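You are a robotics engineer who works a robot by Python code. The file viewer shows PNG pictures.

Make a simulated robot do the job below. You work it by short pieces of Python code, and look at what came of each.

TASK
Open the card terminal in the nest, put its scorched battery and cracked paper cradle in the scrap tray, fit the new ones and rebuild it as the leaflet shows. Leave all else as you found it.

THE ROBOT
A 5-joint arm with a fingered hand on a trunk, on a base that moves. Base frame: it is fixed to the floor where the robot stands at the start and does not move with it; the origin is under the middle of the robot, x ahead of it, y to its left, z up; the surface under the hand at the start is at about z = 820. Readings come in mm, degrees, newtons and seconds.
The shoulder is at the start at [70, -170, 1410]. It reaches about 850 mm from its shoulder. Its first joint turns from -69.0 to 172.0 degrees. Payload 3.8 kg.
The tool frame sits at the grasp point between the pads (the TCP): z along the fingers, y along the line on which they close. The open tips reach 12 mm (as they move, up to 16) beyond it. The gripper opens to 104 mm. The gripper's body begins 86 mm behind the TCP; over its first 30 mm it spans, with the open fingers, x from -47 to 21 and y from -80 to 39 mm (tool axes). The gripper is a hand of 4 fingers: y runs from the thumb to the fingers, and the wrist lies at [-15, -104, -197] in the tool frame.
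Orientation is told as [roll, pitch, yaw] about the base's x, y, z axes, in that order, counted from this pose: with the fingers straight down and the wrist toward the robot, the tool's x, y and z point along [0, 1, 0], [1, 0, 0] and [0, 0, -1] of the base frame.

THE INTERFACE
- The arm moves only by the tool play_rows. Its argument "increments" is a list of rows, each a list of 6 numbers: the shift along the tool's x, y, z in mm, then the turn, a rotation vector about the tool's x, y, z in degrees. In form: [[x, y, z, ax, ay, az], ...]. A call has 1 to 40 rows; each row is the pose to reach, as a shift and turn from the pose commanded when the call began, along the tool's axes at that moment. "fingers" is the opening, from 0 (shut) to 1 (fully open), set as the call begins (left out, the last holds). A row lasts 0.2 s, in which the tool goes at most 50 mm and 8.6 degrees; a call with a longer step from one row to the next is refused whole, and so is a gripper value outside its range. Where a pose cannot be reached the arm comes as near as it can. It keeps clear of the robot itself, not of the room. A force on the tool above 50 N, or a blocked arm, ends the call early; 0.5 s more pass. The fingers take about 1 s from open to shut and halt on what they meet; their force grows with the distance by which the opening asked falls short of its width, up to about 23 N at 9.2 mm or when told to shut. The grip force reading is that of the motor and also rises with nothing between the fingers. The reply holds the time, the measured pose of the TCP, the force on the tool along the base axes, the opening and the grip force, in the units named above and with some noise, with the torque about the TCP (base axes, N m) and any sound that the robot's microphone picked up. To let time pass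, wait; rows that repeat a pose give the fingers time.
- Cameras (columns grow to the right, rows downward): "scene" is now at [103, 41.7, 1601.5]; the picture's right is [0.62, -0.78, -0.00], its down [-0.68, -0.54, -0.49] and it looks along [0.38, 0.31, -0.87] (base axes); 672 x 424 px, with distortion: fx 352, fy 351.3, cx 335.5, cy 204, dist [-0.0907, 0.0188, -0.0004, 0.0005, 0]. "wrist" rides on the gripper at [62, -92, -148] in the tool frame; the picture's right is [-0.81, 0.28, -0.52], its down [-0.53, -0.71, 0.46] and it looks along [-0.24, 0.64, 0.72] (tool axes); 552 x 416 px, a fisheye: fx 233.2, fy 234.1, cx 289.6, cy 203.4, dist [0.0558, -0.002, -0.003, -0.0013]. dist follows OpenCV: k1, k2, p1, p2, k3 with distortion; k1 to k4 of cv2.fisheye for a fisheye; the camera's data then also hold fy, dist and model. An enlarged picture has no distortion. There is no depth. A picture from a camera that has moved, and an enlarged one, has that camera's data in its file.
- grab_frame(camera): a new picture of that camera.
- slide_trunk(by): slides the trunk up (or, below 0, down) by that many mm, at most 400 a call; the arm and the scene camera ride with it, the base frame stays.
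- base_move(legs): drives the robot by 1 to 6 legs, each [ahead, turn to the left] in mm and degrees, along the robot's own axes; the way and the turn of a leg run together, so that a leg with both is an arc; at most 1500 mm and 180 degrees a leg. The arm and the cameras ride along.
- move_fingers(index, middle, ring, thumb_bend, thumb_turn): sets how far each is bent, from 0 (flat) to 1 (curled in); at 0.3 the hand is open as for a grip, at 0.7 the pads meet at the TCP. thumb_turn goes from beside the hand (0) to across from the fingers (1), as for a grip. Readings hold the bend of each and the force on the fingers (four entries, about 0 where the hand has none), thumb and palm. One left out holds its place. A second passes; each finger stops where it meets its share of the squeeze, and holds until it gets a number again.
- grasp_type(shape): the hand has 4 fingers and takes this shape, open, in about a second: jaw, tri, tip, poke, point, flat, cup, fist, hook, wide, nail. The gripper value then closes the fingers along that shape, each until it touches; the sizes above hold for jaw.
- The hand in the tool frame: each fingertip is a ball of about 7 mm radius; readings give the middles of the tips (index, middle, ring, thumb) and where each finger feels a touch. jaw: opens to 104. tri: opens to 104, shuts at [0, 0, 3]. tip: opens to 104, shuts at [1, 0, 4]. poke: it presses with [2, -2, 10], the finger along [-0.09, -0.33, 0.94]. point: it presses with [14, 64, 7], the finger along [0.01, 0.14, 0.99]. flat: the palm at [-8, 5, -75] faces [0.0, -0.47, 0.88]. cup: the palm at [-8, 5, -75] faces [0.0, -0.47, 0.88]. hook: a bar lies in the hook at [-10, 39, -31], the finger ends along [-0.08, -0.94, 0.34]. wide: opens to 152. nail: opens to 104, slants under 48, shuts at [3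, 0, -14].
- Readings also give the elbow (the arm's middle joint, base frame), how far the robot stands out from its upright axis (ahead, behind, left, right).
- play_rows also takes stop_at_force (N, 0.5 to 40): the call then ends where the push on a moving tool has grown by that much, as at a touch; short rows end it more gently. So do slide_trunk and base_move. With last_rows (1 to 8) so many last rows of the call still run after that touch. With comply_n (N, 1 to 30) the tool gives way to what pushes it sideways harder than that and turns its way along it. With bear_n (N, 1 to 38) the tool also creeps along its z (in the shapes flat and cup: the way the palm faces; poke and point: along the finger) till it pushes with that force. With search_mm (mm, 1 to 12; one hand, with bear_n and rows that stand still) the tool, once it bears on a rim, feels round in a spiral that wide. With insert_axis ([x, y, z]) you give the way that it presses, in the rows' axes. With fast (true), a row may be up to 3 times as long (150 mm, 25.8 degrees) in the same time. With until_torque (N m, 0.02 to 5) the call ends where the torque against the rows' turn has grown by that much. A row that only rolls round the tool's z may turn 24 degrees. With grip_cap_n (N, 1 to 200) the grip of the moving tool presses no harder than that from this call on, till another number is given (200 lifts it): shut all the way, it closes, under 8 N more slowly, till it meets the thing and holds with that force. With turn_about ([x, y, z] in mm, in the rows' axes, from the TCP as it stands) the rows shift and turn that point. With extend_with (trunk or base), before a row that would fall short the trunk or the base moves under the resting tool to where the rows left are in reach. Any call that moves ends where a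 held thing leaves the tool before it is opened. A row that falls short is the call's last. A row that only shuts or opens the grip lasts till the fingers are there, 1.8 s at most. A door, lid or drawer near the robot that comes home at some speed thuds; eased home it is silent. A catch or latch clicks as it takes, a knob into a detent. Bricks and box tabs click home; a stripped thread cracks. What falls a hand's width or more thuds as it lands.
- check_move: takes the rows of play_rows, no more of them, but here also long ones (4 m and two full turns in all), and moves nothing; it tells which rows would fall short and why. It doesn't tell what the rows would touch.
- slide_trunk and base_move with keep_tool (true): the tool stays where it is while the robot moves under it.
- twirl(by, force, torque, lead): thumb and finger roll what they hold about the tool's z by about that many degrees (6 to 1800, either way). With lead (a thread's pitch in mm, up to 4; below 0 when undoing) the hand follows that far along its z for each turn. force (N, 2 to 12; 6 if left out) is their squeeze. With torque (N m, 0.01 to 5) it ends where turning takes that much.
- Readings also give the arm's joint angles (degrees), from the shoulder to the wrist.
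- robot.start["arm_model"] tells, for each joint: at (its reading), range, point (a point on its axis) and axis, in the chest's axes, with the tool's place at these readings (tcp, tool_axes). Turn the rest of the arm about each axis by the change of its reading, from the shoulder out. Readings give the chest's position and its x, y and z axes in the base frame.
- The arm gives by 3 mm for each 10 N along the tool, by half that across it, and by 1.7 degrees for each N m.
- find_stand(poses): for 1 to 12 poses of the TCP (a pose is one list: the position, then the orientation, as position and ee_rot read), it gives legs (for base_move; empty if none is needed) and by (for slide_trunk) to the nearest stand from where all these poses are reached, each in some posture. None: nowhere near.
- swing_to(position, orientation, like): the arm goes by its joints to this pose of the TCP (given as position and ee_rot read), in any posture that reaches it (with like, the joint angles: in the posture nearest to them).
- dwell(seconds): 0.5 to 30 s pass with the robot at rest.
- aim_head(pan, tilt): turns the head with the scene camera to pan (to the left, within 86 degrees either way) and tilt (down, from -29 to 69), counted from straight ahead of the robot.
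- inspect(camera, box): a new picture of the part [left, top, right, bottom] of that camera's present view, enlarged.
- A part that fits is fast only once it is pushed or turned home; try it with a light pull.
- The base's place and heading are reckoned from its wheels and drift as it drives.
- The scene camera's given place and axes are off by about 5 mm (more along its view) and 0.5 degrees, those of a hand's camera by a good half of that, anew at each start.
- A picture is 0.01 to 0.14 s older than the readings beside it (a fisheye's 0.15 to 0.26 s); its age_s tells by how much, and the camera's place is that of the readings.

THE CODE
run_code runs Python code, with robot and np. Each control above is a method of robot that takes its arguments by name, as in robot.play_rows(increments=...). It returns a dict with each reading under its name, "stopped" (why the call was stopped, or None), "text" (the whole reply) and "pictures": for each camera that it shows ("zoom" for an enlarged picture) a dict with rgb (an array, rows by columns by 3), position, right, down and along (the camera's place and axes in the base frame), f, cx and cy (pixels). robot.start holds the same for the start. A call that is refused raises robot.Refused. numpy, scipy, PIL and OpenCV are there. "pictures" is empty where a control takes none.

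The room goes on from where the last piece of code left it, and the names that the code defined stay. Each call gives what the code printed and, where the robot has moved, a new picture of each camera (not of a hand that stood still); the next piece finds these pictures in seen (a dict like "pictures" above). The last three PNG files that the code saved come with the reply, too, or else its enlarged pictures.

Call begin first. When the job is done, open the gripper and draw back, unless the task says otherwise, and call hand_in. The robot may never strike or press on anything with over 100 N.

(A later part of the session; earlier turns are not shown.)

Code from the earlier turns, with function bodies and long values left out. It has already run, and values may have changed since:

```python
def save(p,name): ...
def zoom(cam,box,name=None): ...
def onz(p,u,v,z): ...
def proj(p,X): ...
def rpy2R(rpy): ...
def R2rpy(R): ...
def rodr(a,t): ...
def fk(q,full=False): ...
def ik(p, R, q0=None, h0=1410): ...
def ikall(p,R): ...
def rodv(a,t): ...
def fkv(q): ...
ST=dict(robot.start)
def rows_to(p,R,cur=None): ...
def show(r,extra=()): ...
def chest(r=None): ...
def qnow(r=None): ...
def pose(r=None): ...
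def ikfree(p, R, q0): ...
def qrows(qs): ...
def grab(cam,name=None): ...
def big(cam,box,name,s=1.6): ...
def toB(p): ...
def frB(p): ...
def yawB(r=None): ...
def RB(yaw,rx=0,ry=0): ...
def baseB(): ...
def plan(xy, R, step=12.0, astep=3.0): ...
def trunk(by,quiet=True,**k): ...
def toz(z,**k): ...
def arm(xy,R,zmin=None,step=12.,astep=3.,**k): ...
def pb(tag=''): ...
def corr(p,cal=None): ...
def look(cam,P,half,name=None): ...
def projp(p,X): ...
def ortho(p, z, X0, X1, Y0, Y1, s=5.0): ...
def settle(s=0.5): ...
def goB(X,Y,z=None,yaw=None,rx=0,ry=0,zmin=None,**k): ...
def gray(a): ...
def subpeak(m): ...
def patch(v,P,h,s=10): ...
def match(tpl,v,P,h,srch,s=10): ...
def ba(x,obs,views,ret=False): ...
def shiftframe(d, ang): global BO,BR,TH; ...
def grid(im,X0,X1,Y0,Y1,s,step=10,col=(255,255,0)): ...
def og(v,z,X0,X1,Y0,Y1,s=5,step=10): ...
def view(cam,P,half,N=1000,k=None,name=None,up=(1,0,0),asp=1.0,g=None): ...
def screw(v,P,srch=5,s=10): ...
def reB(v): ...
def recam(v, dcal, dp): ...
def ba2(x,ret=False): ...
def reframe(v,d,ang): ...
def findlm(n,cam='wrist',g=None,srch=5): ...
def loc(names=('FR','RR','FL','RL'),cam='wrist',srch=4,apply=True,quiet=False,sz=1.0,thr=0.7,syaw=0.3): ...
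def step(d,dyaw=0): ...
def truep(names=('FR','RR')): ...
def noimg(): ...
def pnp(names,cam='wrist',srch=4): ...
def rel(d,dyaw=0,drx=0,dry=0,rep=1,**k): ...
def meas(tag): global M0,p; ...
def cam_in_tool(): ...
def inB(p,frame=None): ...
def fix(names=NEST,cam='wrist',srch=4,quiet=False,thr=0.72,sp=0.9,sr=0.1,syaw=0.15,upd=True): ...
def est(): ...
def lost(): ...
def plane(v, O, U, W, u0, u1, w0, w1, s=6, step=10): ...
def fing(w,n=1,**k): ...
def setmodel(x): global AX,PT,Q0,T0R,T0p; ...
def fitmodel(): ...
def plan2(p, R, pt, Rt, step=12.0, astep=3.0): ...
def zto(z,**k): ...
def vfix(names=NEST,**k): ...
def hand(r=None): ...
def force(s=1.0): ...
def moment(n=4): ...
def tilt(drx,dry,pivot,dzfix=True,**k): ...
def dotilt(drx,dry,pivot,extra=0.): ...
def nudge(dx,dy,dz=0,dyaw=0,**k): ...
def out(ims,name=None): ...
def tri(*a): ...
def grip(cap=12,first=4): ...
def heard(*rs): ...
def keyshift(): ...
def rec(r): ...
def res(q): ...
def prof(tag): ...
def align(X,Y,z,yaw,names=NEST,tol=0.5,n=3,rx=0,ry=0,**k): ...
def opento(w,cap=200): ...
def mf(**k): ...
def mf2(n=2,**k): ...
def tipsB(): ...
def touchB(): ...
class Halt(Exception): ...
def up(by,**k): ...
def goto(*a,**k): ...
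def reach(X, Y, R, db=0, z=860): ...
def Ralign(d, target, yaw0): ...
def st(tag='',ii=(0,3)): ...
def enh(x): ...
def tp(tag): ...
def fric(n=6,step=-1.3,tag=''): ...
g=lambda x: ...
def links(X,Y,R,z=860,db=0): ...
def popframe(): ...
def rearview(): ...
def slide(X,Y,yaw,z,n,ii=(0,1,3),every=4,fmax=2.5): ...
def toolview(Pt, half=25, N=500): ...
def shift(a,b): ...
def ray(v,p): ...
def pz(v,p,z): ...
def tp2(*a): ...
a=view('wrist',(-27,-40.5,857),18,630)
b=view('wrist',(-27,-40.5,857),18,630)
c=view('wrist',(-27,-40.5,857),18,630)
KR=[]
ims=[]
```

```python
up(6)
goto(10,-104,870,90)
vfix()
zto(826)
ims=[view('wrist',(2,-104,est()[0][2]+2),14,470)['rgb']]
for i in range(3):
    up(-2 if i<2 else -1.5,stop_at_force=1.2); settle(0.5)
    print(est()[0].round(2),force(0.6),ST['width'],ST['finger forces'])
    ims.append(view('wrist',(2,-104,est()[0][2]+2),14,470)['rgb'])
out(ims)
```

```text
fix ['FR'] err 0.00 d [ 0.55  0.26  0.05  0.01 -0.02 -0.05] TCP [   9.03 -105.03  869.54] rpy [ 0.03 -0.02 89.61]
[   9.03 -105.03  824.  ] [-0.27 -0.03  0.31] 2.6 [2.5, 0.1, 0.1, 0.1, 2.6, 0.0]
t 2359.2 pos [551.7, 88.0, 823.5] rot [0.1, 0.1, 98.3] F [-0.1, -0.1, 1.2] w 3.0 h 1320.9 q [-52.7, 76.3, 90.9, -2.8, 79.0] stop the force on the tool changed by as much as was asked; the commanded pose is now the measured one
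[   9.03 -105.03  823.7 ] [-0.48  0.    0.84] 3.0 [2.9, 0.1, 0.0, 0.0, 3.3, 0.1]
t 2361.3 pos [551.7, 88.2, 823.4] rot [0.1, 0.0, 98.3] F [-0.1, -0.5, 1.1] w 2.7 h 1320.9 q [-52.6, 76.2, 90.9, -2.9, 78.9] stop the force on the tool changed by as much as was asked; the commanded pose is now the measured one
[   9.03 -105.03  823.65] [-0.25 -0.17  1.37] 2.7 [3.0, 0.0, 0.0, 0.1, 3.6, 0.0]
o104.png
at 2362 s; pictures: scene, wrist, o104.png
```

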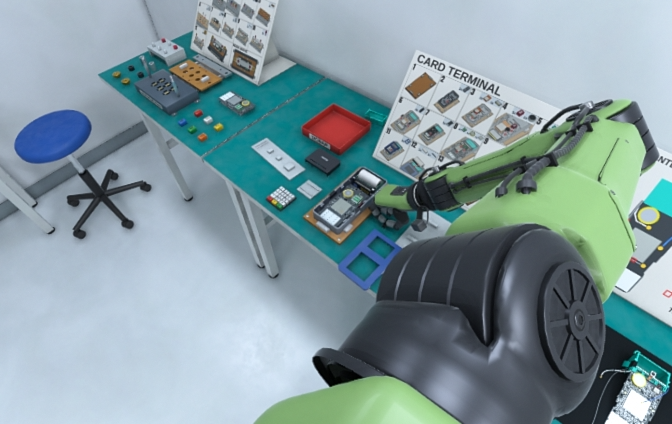

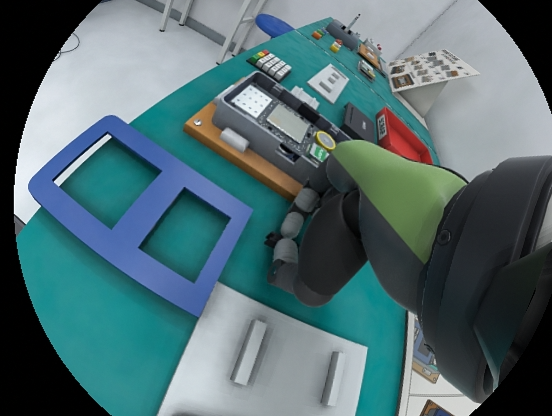

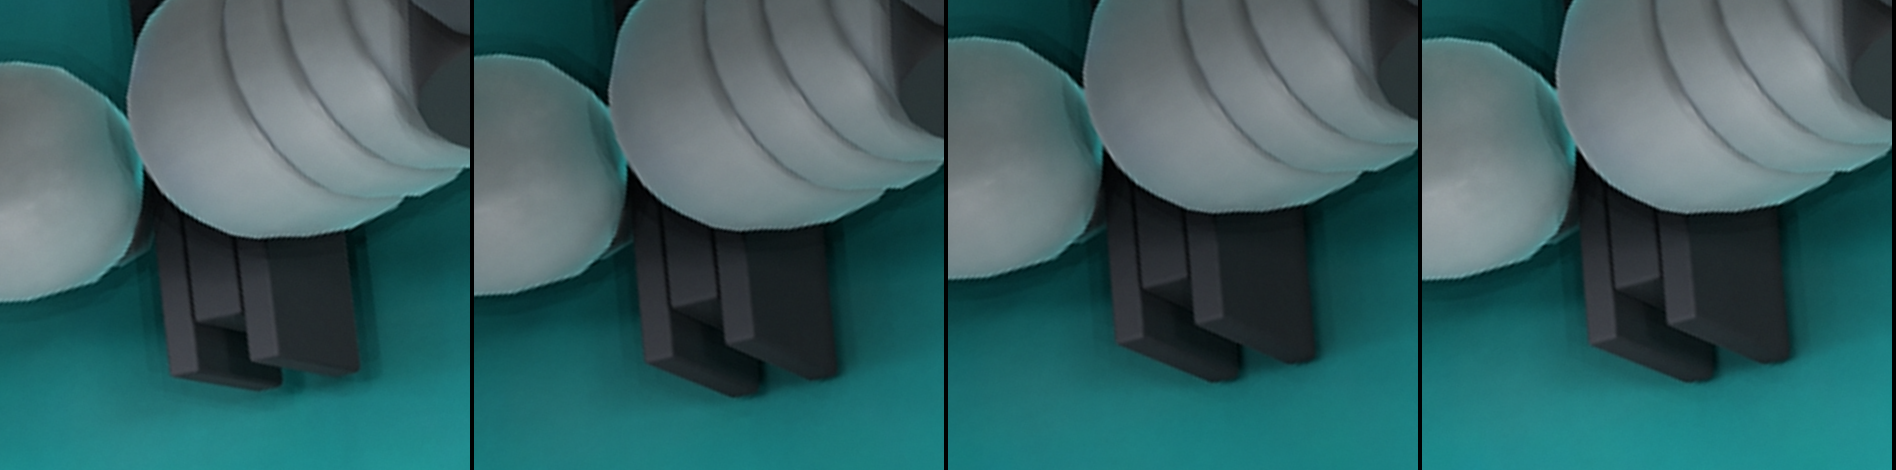

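```python
up(0.4)
opento(12,3); up(12)
a=view('wrist',(8,-104,826),20,630)
zto(868); opento(14)
goto(-22.5,41,868,90)
align(-22.5,41.0,858,90)
zto(844.6,stop_at_force=2)
vfix()
print(ST['position'],est()[0],tipsB()[[0,3]].round(1),ST['finger forces'])
b=view('wrist',(-27,41,857),18,630)
opento(7,2); print(ST['width'],ST['finger forces'],tipsB()[[0,3]].round(1),touchB())
grip(3,2)
print(ST['width'],ST['finger forces'],tipsB()[[0,3]].round(1),touchB(),force(0.6))
c=view('wrist',(-27,41,857),18,630)
out([a['rgb'],b['rgb'],c['rgb']])
```

```text
aligned [-22.72  40.66 857.67] [ 0.05  0.02 90.22] tries 2
fix ['FR', 'RR', 'FL'] err 0.02 d [ 0.11  0.56 -0.07  0.04  0.04 -0.  ] TCP [-22.55  40.49 844.78] rpy [ 0.03  0.11 90.2 ]
[499.5, 226.9, 844.0] [-22.55  40.49 844.78] [[-25.7  54.3 858.6]
 [-26.4  25.5 860.3]] [0.0, 0.0, 0.0, 0.1, 0.0, 0.1]
7.8 [0.0, 0.1, 0.0, 0.0, 0.0, 0.1] [[-26.   51.8 858.7]
 [-24.9  28.2 859.4]] []
w 2.7 ff 2.8 [2.9, 0.0, 0.1, 0.0, 2.4, 0.1] tips [[4.1, 8.3, -12.9], [-8.1, -3.2, -53.1], [-25.4, -5.0, -60.7], [2.0, -10.3, -14.7]] F [-0.5, 0.3, 1.3] M [-0.01, 0.0, 0.06]
touch [[2.0, 3.1, -9.1], None, None, [1.9, -4.8, -11.5]] F [0.15 0.4  0.99]
2.7 [2.9, 0.0, 0.1, 0.0, 2.4, 0.1] [[-26.7  48.8 857.7]
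 [-24.5  30.2 859.5]] [array([-24.6,  43.6, 853.9]), None, None, array([-24.4,  35.7, 856.3])] [0.2  0.68 1.24]
o105.png
at 2385 s; pictures: scene, wrist, o105.png
```

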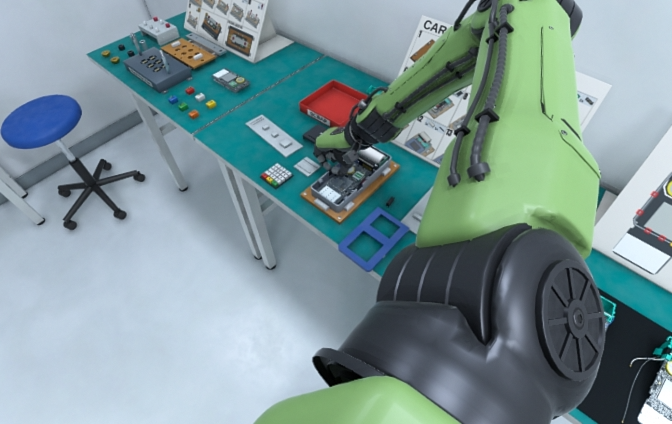

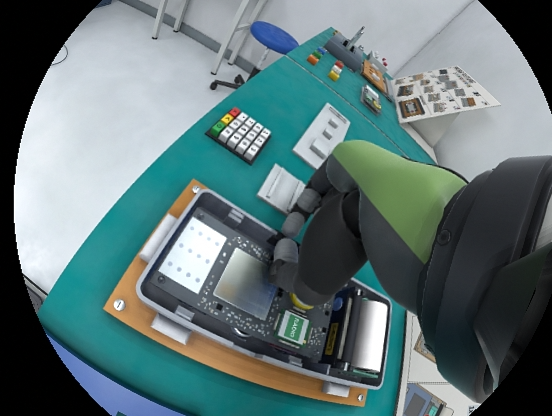

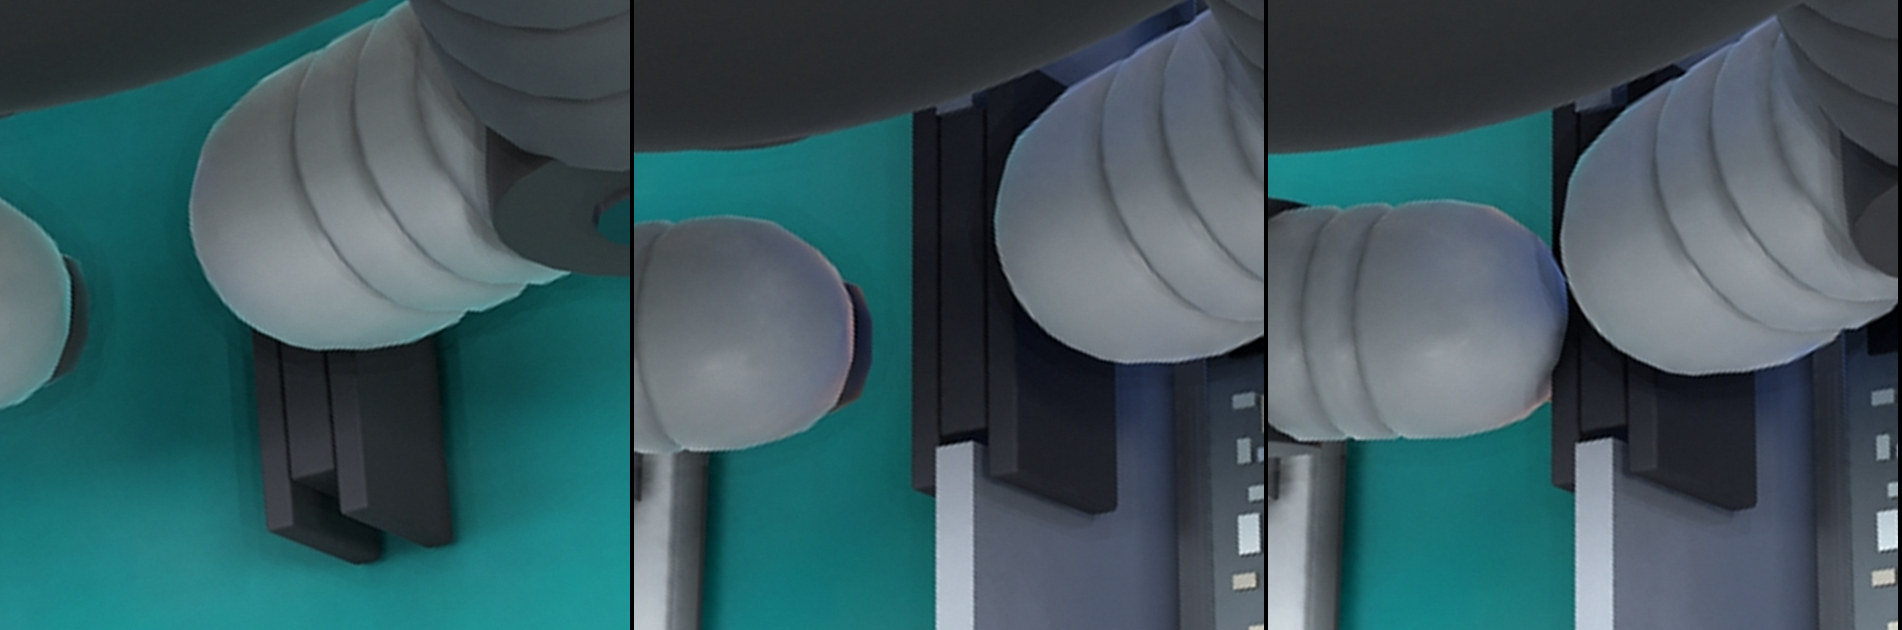

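```python
ims=[];KL=[]
for dz in (4,6,4,6):
    up(dz,stop_at_force=2.5); settle(0.5)
    print(est()[0].round(2),force(0.6),ST['width'],ST['finger forces'],ST['touch'])
    v=view('wrist',(-32,41,est()[0][2]+3),14,470); ims.append(v['rgb']); KL.append(v)
out(ims)
```

```text
[-22.55  40.49 848.78] [-0.65 -0.21 -0.04] 2.3 [2.2, 0.0, 0.0, 0.0, 2.4, 0.0] [[0.7, 2.1, -8.5], None, None, [0.0, -5.5, -8.7]]
[-22.55  40.49 854.78] [-0.4   0.04 -0.28] 2.2 [2.4, 0.0, 0.0, 0.0, 2.3, 0.1] [[0.1, 2.2, -7.9], None, None, [-1.0, -4.7, -7.3]]
[-22.55  40.49 858.78] [-0.16  0.55  0.22] 1.9 [2.3, 0.0, 0.0, 0.0, 2.0, 0.1] [[0.3, 1.7, -8.4], None, None, [-1.8, -5.4, -6.4]]
[-22.55  40.49 864.78] [ 0.1  -0.06  0.04] 1.9 [2.2, 0.1, 0.1, 0.1, 2.2, 0.0] [[0.2, 2.0, -8.1], None, None, [-0.9, -4.6, -6.3]]
o106.png
at 2393 s; pictures: scene, wrist, o106.png
```

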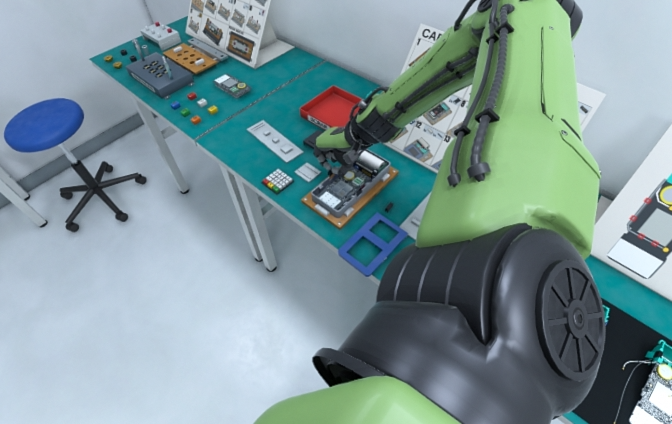

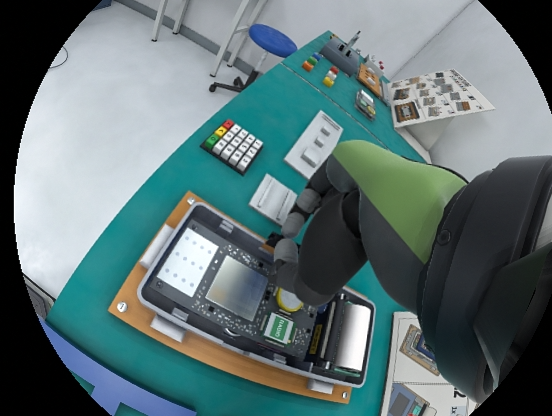

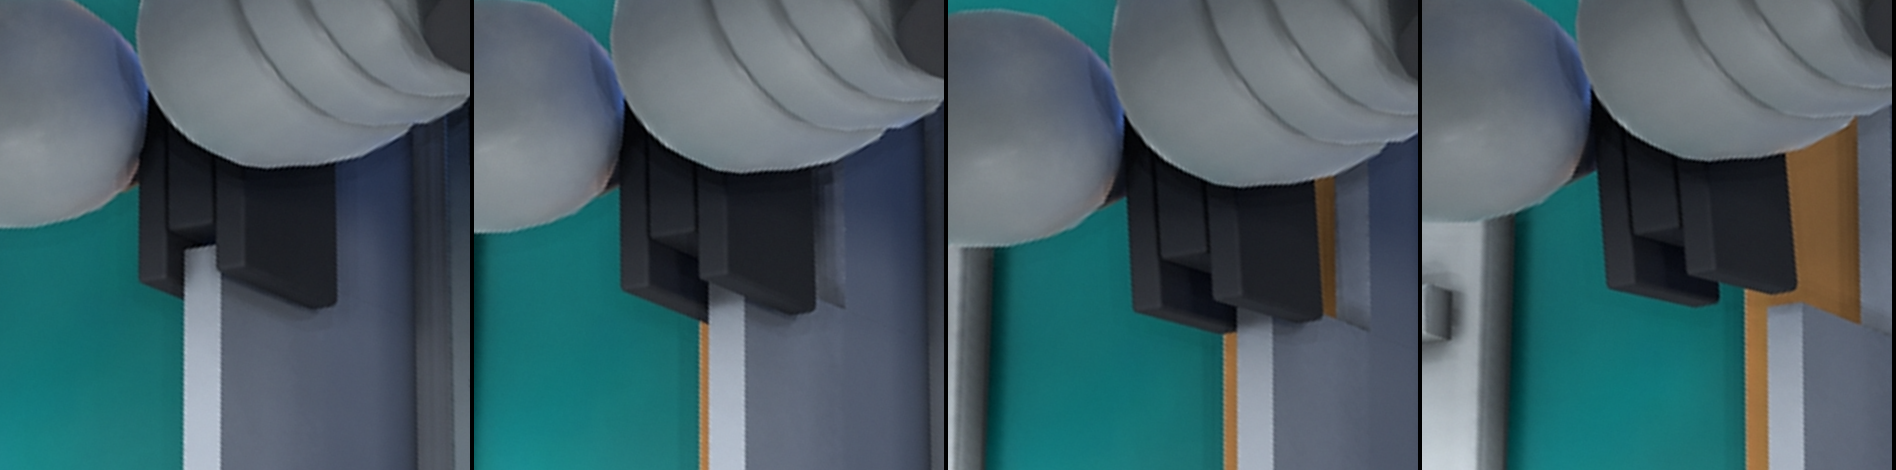

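```python
up(8)
goto(-10,-80,873,90); goto(55,-104,872,90)
zto(828)
ims=[view('wrist',(47,-104,est()[0][2]+2),16,470)['rgb']]
for i in range(4):
    r=up(-2 if i<2 else -1.2,stop_at_force=1.2); settle(0.5)
    F=force(0.6); print(est()[0].round(2),F,ST['width'],ST['finger forces'])
    if i>0: ims.append(view('wrist',(47,-104,est()[0][2]+2),16,470)['rgb'])
    if F[2]>0.9: break
out(ims)
```

```text
[  55. -104.  826.] [ 0.43 -0.08  0.09] 1.9 [2.1, 0.0, 0.0, 0.0, 2.0, 0.1]
[  55. -104.  824.] [-0.04  0.07  0.11] 1.9 [2.0, 0.1, 0.1, 0.1, 2.2, 0.0]
[  55.  -104.   822.8] [ 0.68 -0.05  0.33] 1.9 [2.3, 0.0, 0.1, 0.1, 2.3, 0.0]
t 2407.4 pos [598.4, 97.9, 823.0] rot [0.0, 0.0, 98.5] F [0.1, -0.9, 0.5] w 2.4 h 1313.5 q [-52.6, 78.5, 81.8, 6.3, 81.0] stop the force on the tool changed by as much as was asked; the commanded pose is now the measured one
[  55.   -104.    822.25] [-0.05 -0.18  0.73] 2.4 [2.6, 0.0, 0.1, 0.1, 3.3, 0.1]
o107.png
at 2408 s; pictures: scene, wrist, o107.png
```

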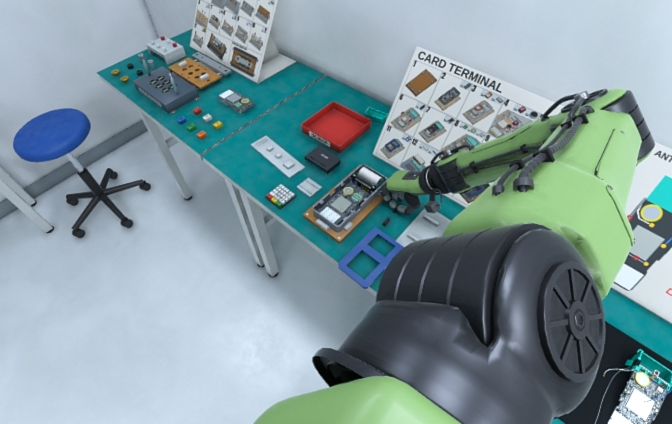

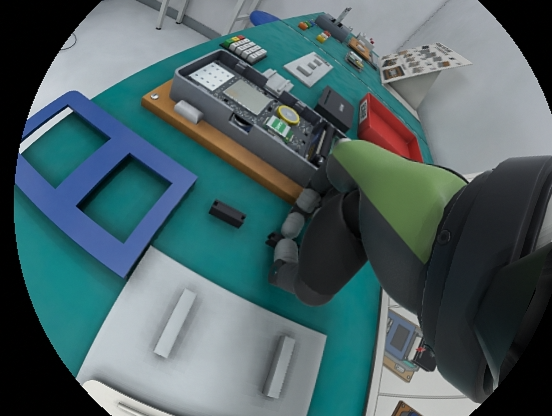

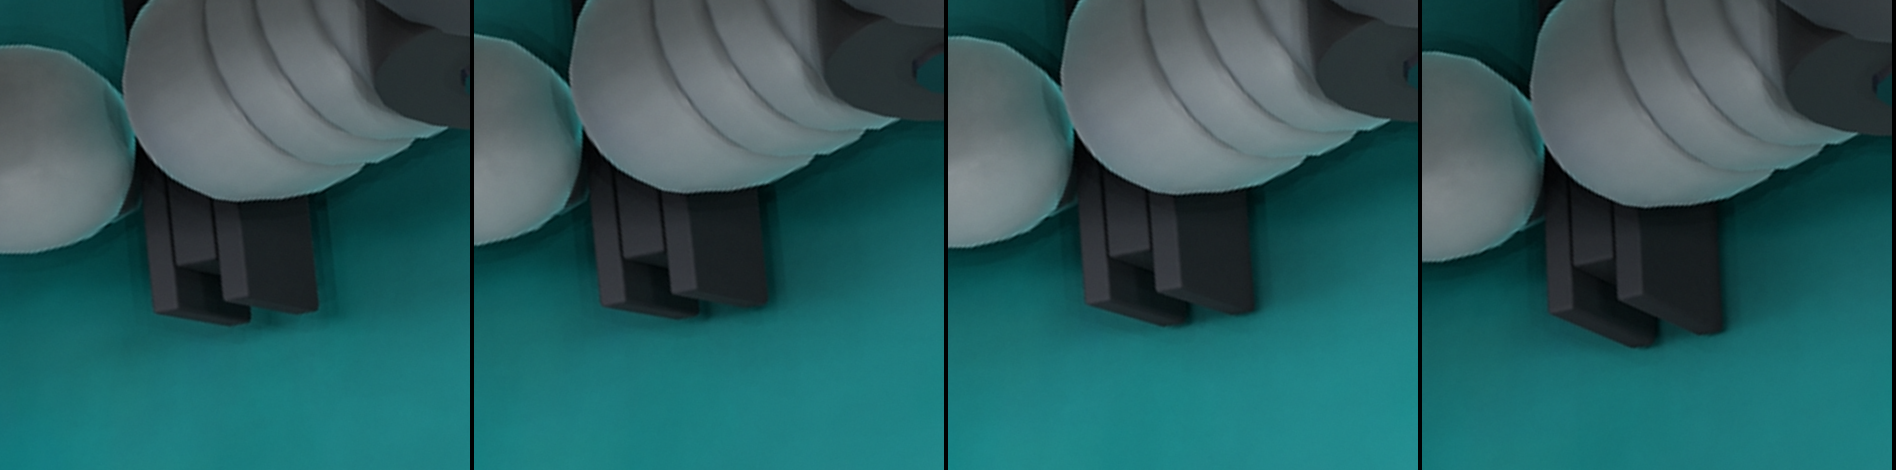

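```python
opento(12,3); up(14)
zto(872); opento(55)
goto(-24.6,0,868,90)
align(-24.6,0,858,90)
print(ST['width'],ST['fingertips'])
up(-16,stop_at_force=1.5)
def stt(tag=''):
    T=tipsB(); print(tag,'w',ST['width'],'tcp',est()[0].round(1),'F',force(0.6),'ff',[ST['finger forces'][i] for i in (0,4)],'tips',T[[0,3]].round(1).tolist(),'touch',[None if t is None else t.round(1).tolist() for t in touchB()])
stt()
vfix()
a=view('wrist',(-26,33,850),18,930); b=view('wrist',(-26,-33,850),18,930)
out([a['rgb'],b['rgb']])
```

```text
aligned [-24.37  -0.06 857.34] [-0.04  0.05 89.86] tries 2
54.4 [[-0.4, 33.8, -9.0], [-9.3, -4.0, -46.6], [-25.1, -7.4, -55.8], [0.0, -34.6, -9.4]]
t 2423.2 pos [501.9, 186.8, 841.4] rot [0.0, -0.1, 98.6] F [0.3, -0.2, 1.0] w 54.4 h 1261.6 q [-53.3, 98.5, 97.9, -9.8, 101.0] stop the force on the tool changed by as much as was asked; the commanded pose is now the measured one
 w 54.4 tcp [-24.4  -0.1 842.1] F [0.12 0.02 1.2 ] ff [0.7, 1.0] tips [[-23.9, 33.7, 851.1], [-24.2, -36.7, 851.8]] touch [[-24.1, 29.9, 847.7], None, None, [-24.6, -29.6, 846.9]]
fix ['FR', 'RR', 'FL'] err 0.01 d [ 0.94  0.49 -0.44  0.02 -0.02  0.06] TCP [-24.62  -0.19 842.48] rpy [-0.05  0.02 89.89]
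o108.png
at 2424 s; pictures: scene, wrist, o108.png
```

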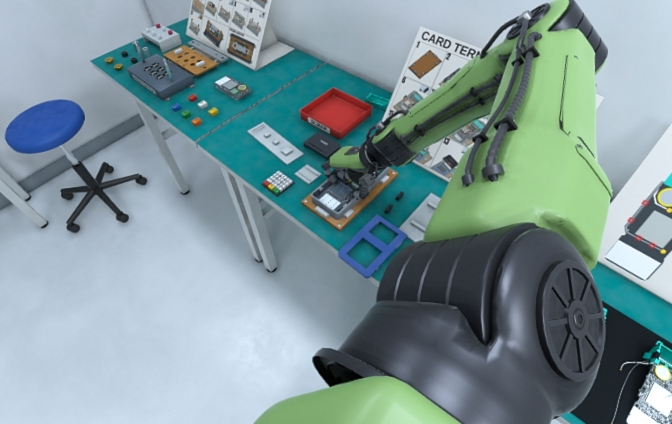

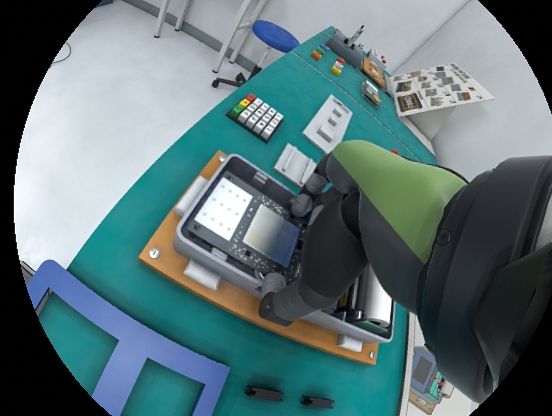

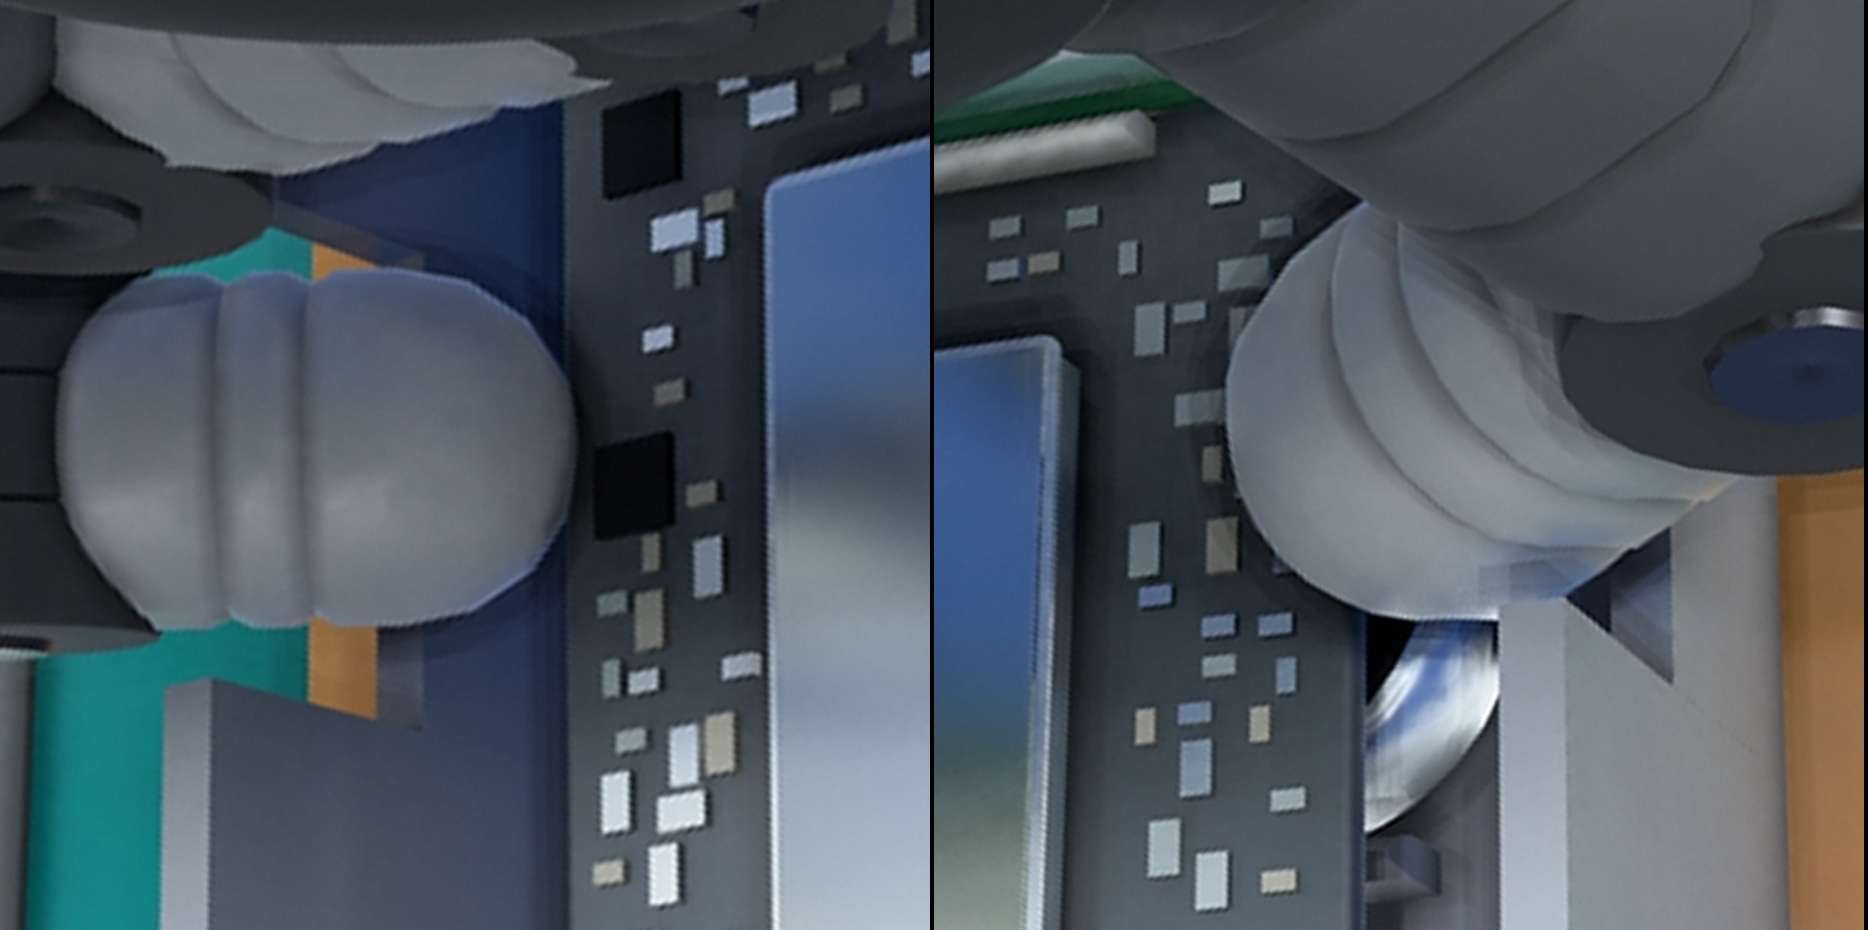

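```python
up(-1.0); stt('d1')
grip(3,2); stt('g')
a=view('wrist',(-26,33,850),18,930); b=view('wrist',(-26,-33,850),18,930)
out([a['rgb'],b['rgb']])
```

```text
d1 w 54.5 tcp [-24.6  -0.2 841.5] F [-0.11 -0.13  2.49] ff [1.3, 2.3] tips [[-25.0, 34.9, 850.1], [-24.7, -35.1, 851.8]] touch [[-24.7, 30.6, 846.0], None, None, [-23.4, -35.0, 846.5]]
w 55.1 ff 3.1 [2.7, 0.0, 0.0, 0.0, 3.0, 0.0] tips [[-0.2, 33.3, -9.0], [-8.2, -2.8, -52.7], [-24.9, -6.2, -60.6], [-0.4, -35.2, -9.5]] F [0.3, 0.5, 2.7] M [-0.02, 0.01, 0.01]
touch [[0.1, 30.9, -4.8], None, None, [0.4, -30.1, -5.1]] F [-0.05  0.11  3.4 ]
g w 55.1 tcp [-24.6  -0.2 841.5] F [ 0.18 -0.02  3.59] ff [2.7, 2.9] tips [[-24.4, 33.1, 850.5], [-24.3, -35.4, 851.0]] touch [[-25.2, 30.2, 847.1], None, None, [-25.3, -30.0, 846.4]]
o109.png
at 2429 s; pictures: scene, wrist, o109.png
```

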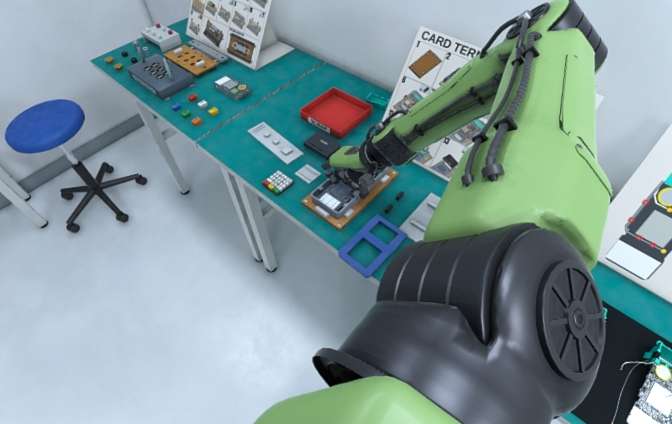

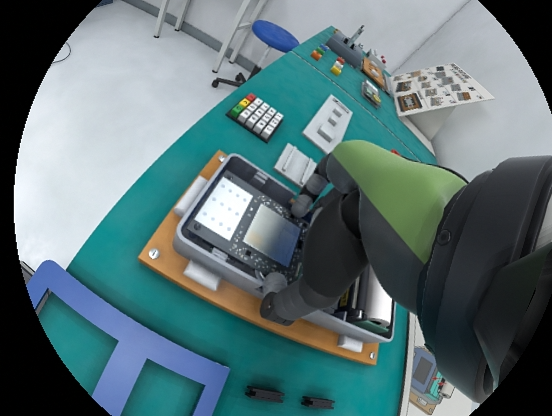

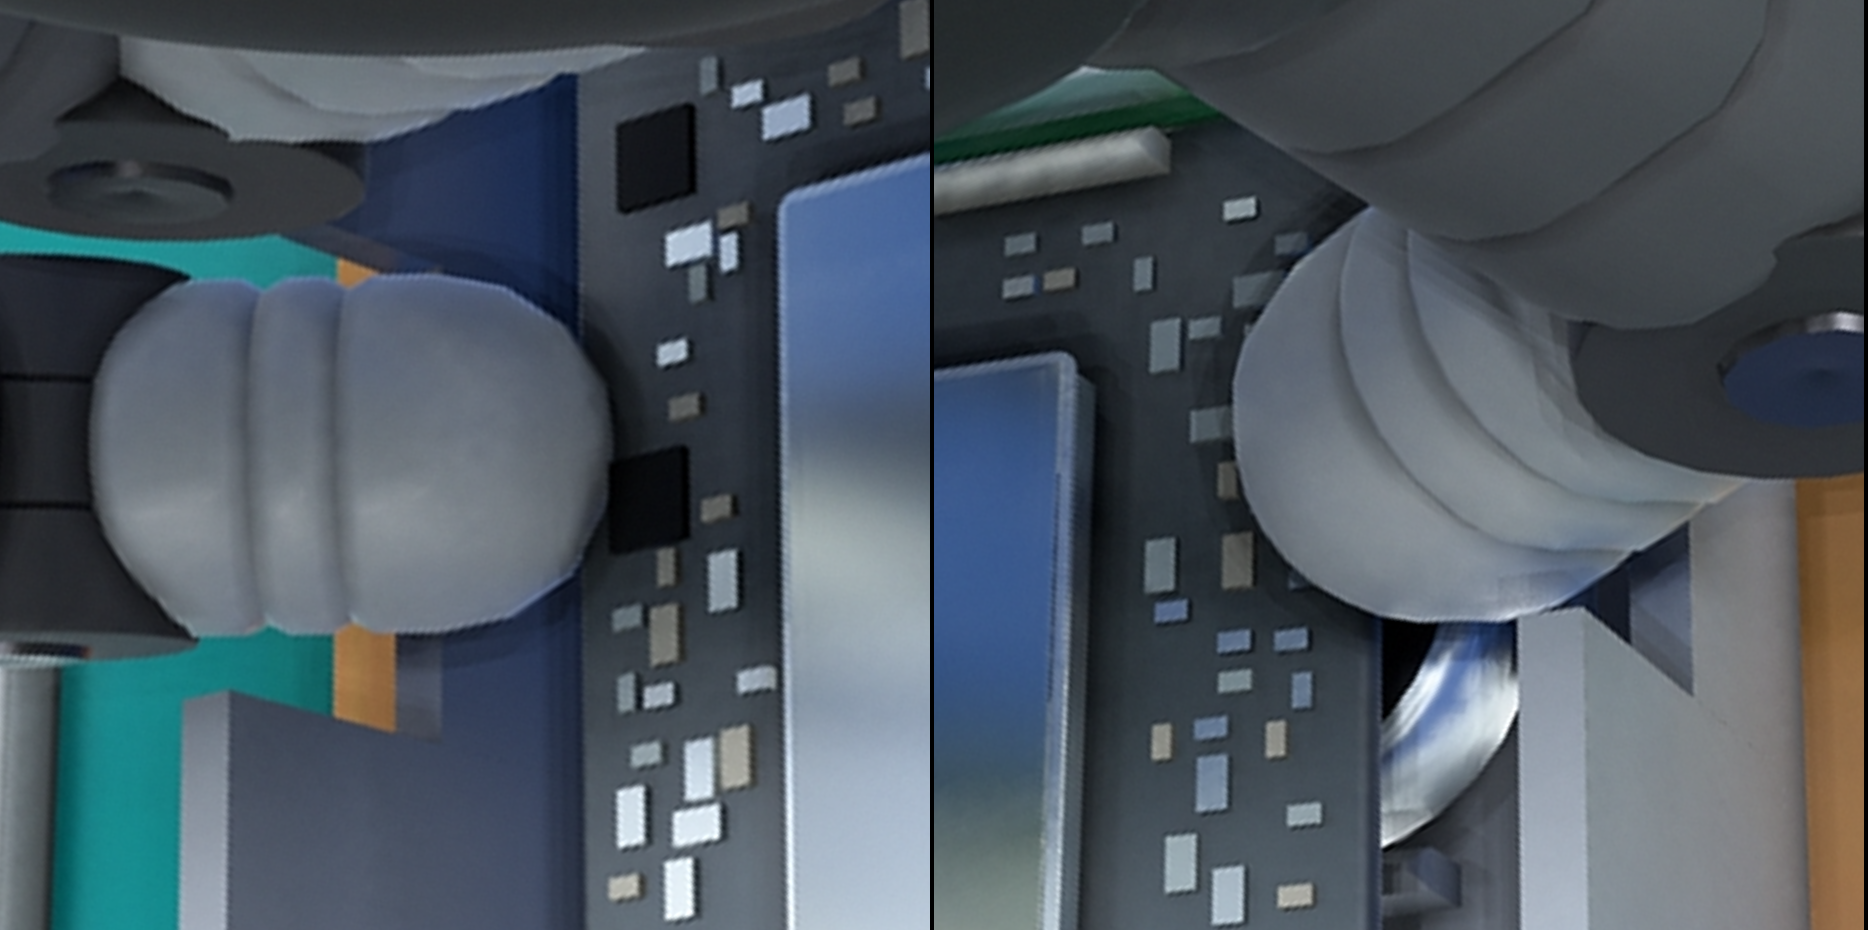

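```python
ims=[]
for i in range(4):
    up(1.5); settle(0.5); stt(str(i))
    if i in(1,3): ims.append(view('wrist',(-60,0,850),45,930)['rgb'])
out(ims)
```

```text
0 w 55.1 tcp [-24.6  -0.2 843. ] F [0.17 0.2  2.5 ] ff [2.0, 2.0] tips [[-24.4, 33.1, 852.0], [-25.8, -34.2, 851.4]] touch [[-25.0, 29.5, 847.1], None, None, [-25.8, -30.2, 847.7]]
1 w 53.8 tcp [-24.6  -0.2 844.5] F [ 0.1  -0.07  0.96] ff [1.9, 1.8] tips [[-24.6, 32.5, 853.6], [-24.9, -34.1, 854.5]] touch [[-22.0, 29.7, 846.7], None, None, [-22.4, -30.1, 847.4]]
2 w 54.2 tcp [-24.6  -0.2 846. ] F [ 0.05 -0.17 -0.82] ff [1.5, 1.9] tips [[-25.2, 31.6, 855.1], [-24.8, -33.3, 855.6]] touch [[-21.1, 29.6, 847.9], None, None, [-24.9, -30.3, 848.1]]
3 w 54.2 tcp [-24.6  -0.2 847.5] F [-0.7   0.06 -0.49] ff [1.6, 1.8] tips [[-25.2, 31.6, 856.6], [-24.9, -33.5, 857.5]] touch [[-21.1, 29.7, 849.4], None, None, [-23.4, -29.9, 848.0]]
o110.png
at 2436 s; pictures: scene, wrist, o110.png
```

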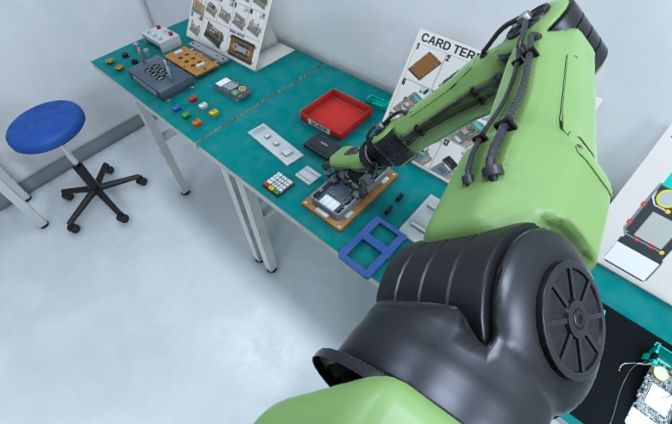

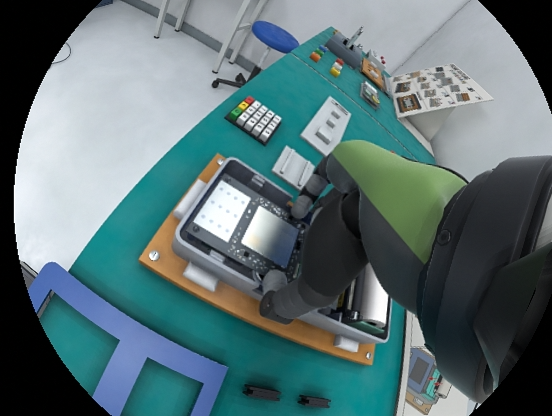

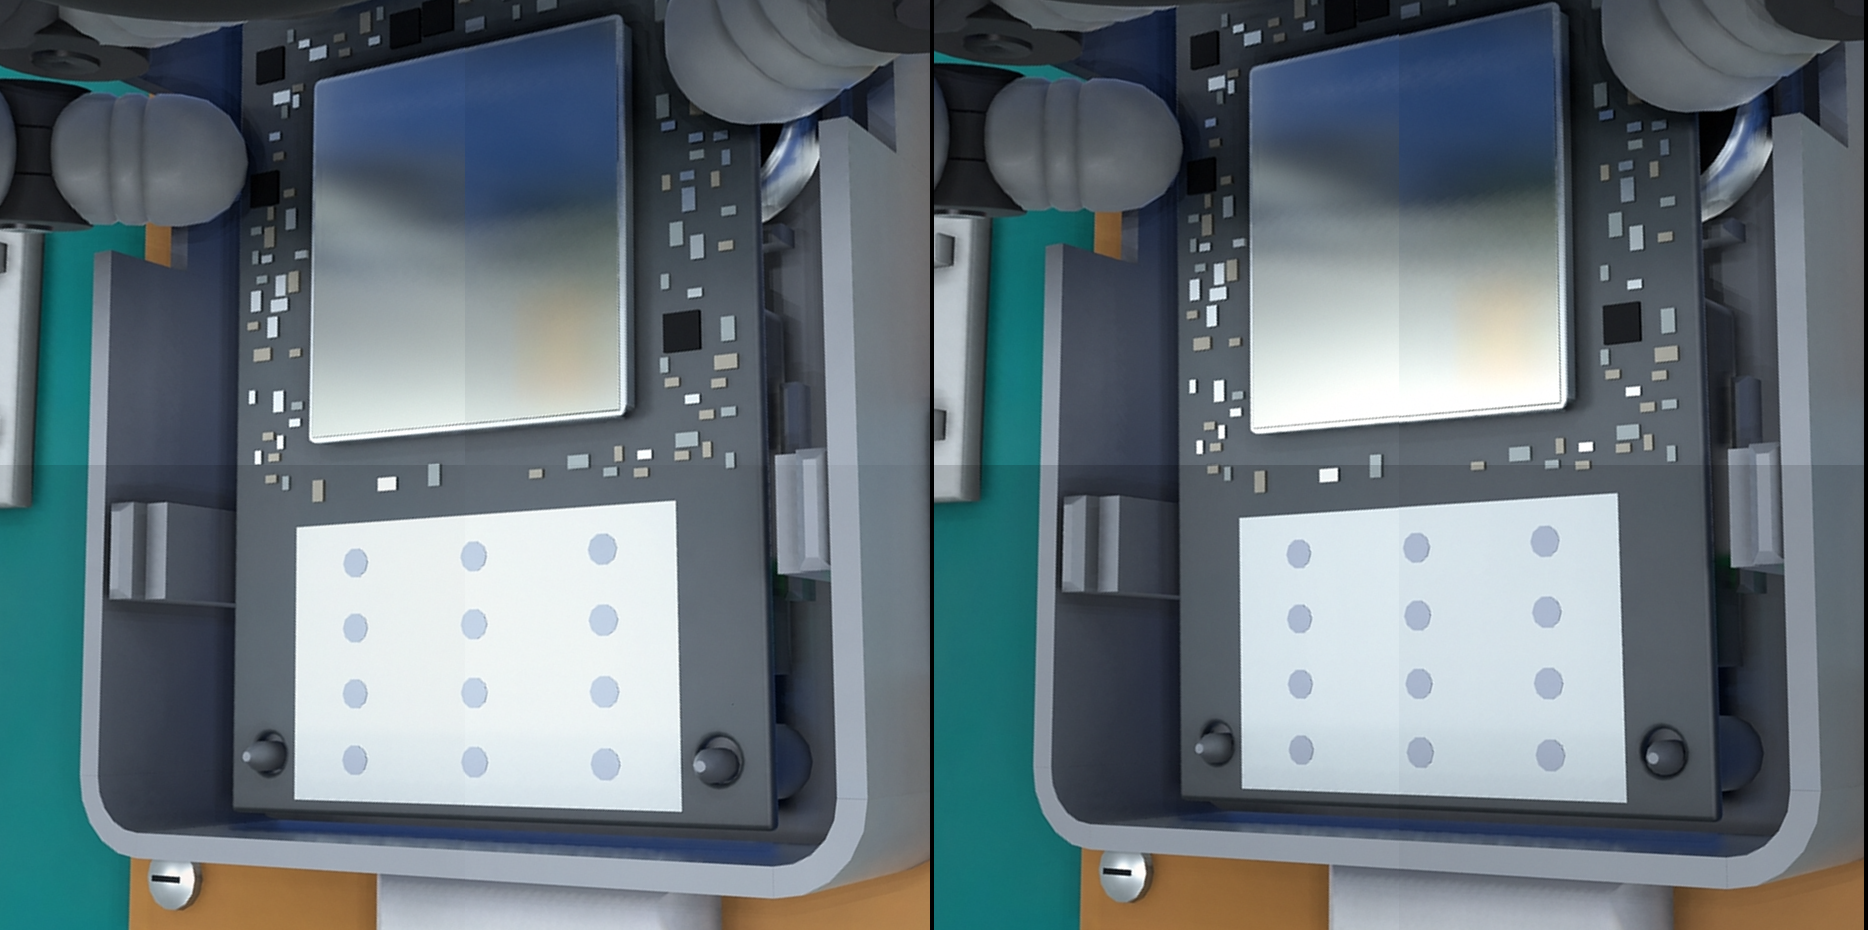

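```python
up(-4.5); settle(0.5); stt('down')
grip(6,6); stt('g6')
up(0.8); settle(0.5); stt('u')
grip(9,9); stt('g9')
ims=[]
for i in range(3):
    up(1.2); settle(0.5); stt(str(i))
a=view('wrist',(-26,33,850),18,630); b=view('wrist',(-26,-33,850),18,630); c=view('wrist',(-60,0,850),45,630)
out([a['rgb'],b['rgb'],c['rgb']])
```

```text
down w 54.1 tcp [-24.6  -0.2 843. ] F [0.1  0.04 6.04] ff [3.9, 4.0] tips [[-25.2, 31.6, 852.1], [-24.7, -33.8, 852.9]] touch [[-23.7, 28.8, 845.4], None, None, [-24.7, -31.9, 846.4]]
w 53.6 ff 6.1 [5.7, 0.1, 0.0, 0.0, 5.6, 0.0] tips [[-0.5, 32.3, -9.9], [-7.9, -1.6, -57.3], [-25.1, -4.1, -65.6], [-0.1, -33.9, -12.1]] F [1.2, 0.7, 4.2] M [0.02, 0.02, -0.06]
touch [[-3.2, 30.4, -3.9], None, None, [-2.9, -29.7, -3.6]] F [-0.12 -0.1   3.38]
g6 w 53.6 tcp [-24.6  -0.2 843. ] F [ 0.29 -0.26  2.91] ff [5.7, 5.6] tips [[-24.1, 32.1, 852.9], [-24.6, -34.1, 855.1]] touch [[-21.6, 29.4, 846.7], None, None, [-21.6, -30.5, 846.8]]
u w 53.6 tcp [-24.6  -0.2 843.8] F [ 0.33 -0.75  3.11] ff [6.5, 5.5] tips [[-25.5, 31.0, 853.6], [-24.6, -34.1, 855.9]] touch [[-22.9, 30.2, 848.2], None, None, [-20.8, -30.3, 847.4]]
w 53.6 ff 9.0 [7.1, 0.1, 0.0, 0.0, 6.1, 0.1] tips [[0.9, 33.2, -9.8], [-8.4, -2.1, -59.3], [-25.2, -3.7, -66.3], [1.5, -34.0, -10.9]] F [0.0, -0.8, 1.7] M [0.03, 0.02, 0.01]
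touch [[-3.1, 29.7, -3.0], None, None, [-3.3, -29.9, -2.3]] F [ 0.02 -0.31  0.91]
g9 w 53.6 tcp [-24.6  -0.2 843.8] F [ 0.04 -0.01  0.89] ff [7.1, 6.1] tips [[-25.5, 33.0, 853.6], [-26.2, -34.2, 854.7]] touch [[-21.5, 29.8, 846.7], None, None, [-21.8, -30.1, 845.7]]
0 w 53.9 tcp [-24.6  -0.2 845. ] F [-0.12  0.01 -0.52] ff [6.1, 5.8] tips [[-25.5, 33.0, 854.8], [-26.1, -32.9, 855.4]] touch [[-20.9, 30.3, 848.2], None, None, [-21.0, -29.9, 847.6]]
1 w 53.9 tcp [-24.6  -0.2 846.2] F [-0.45 -0.01 -0.6 ] ff [5.8, 5.8] tips [[-25.5, 33.0, 856.0], [-26.1, -32.9, 856.6]] touch [[-20.5, 30.1, 849.2], None, None, [-21.8, -30.0, 848.3]]
2 w 53.9 tcp [-24.6  -0.2 847.4] F [ 0.24 -0.18 -0.53] ff [5.9, 5.8] tips [[-25.5, 33.0, 857.2], [-26.1, -32.9, 857.8]] touch [[-20.9, 29.9, 850.8], None, None, [-21.4, -30.1, 849.2]]
o111.png
at 2450 s; pictures: scene, wrist, o111.png
```

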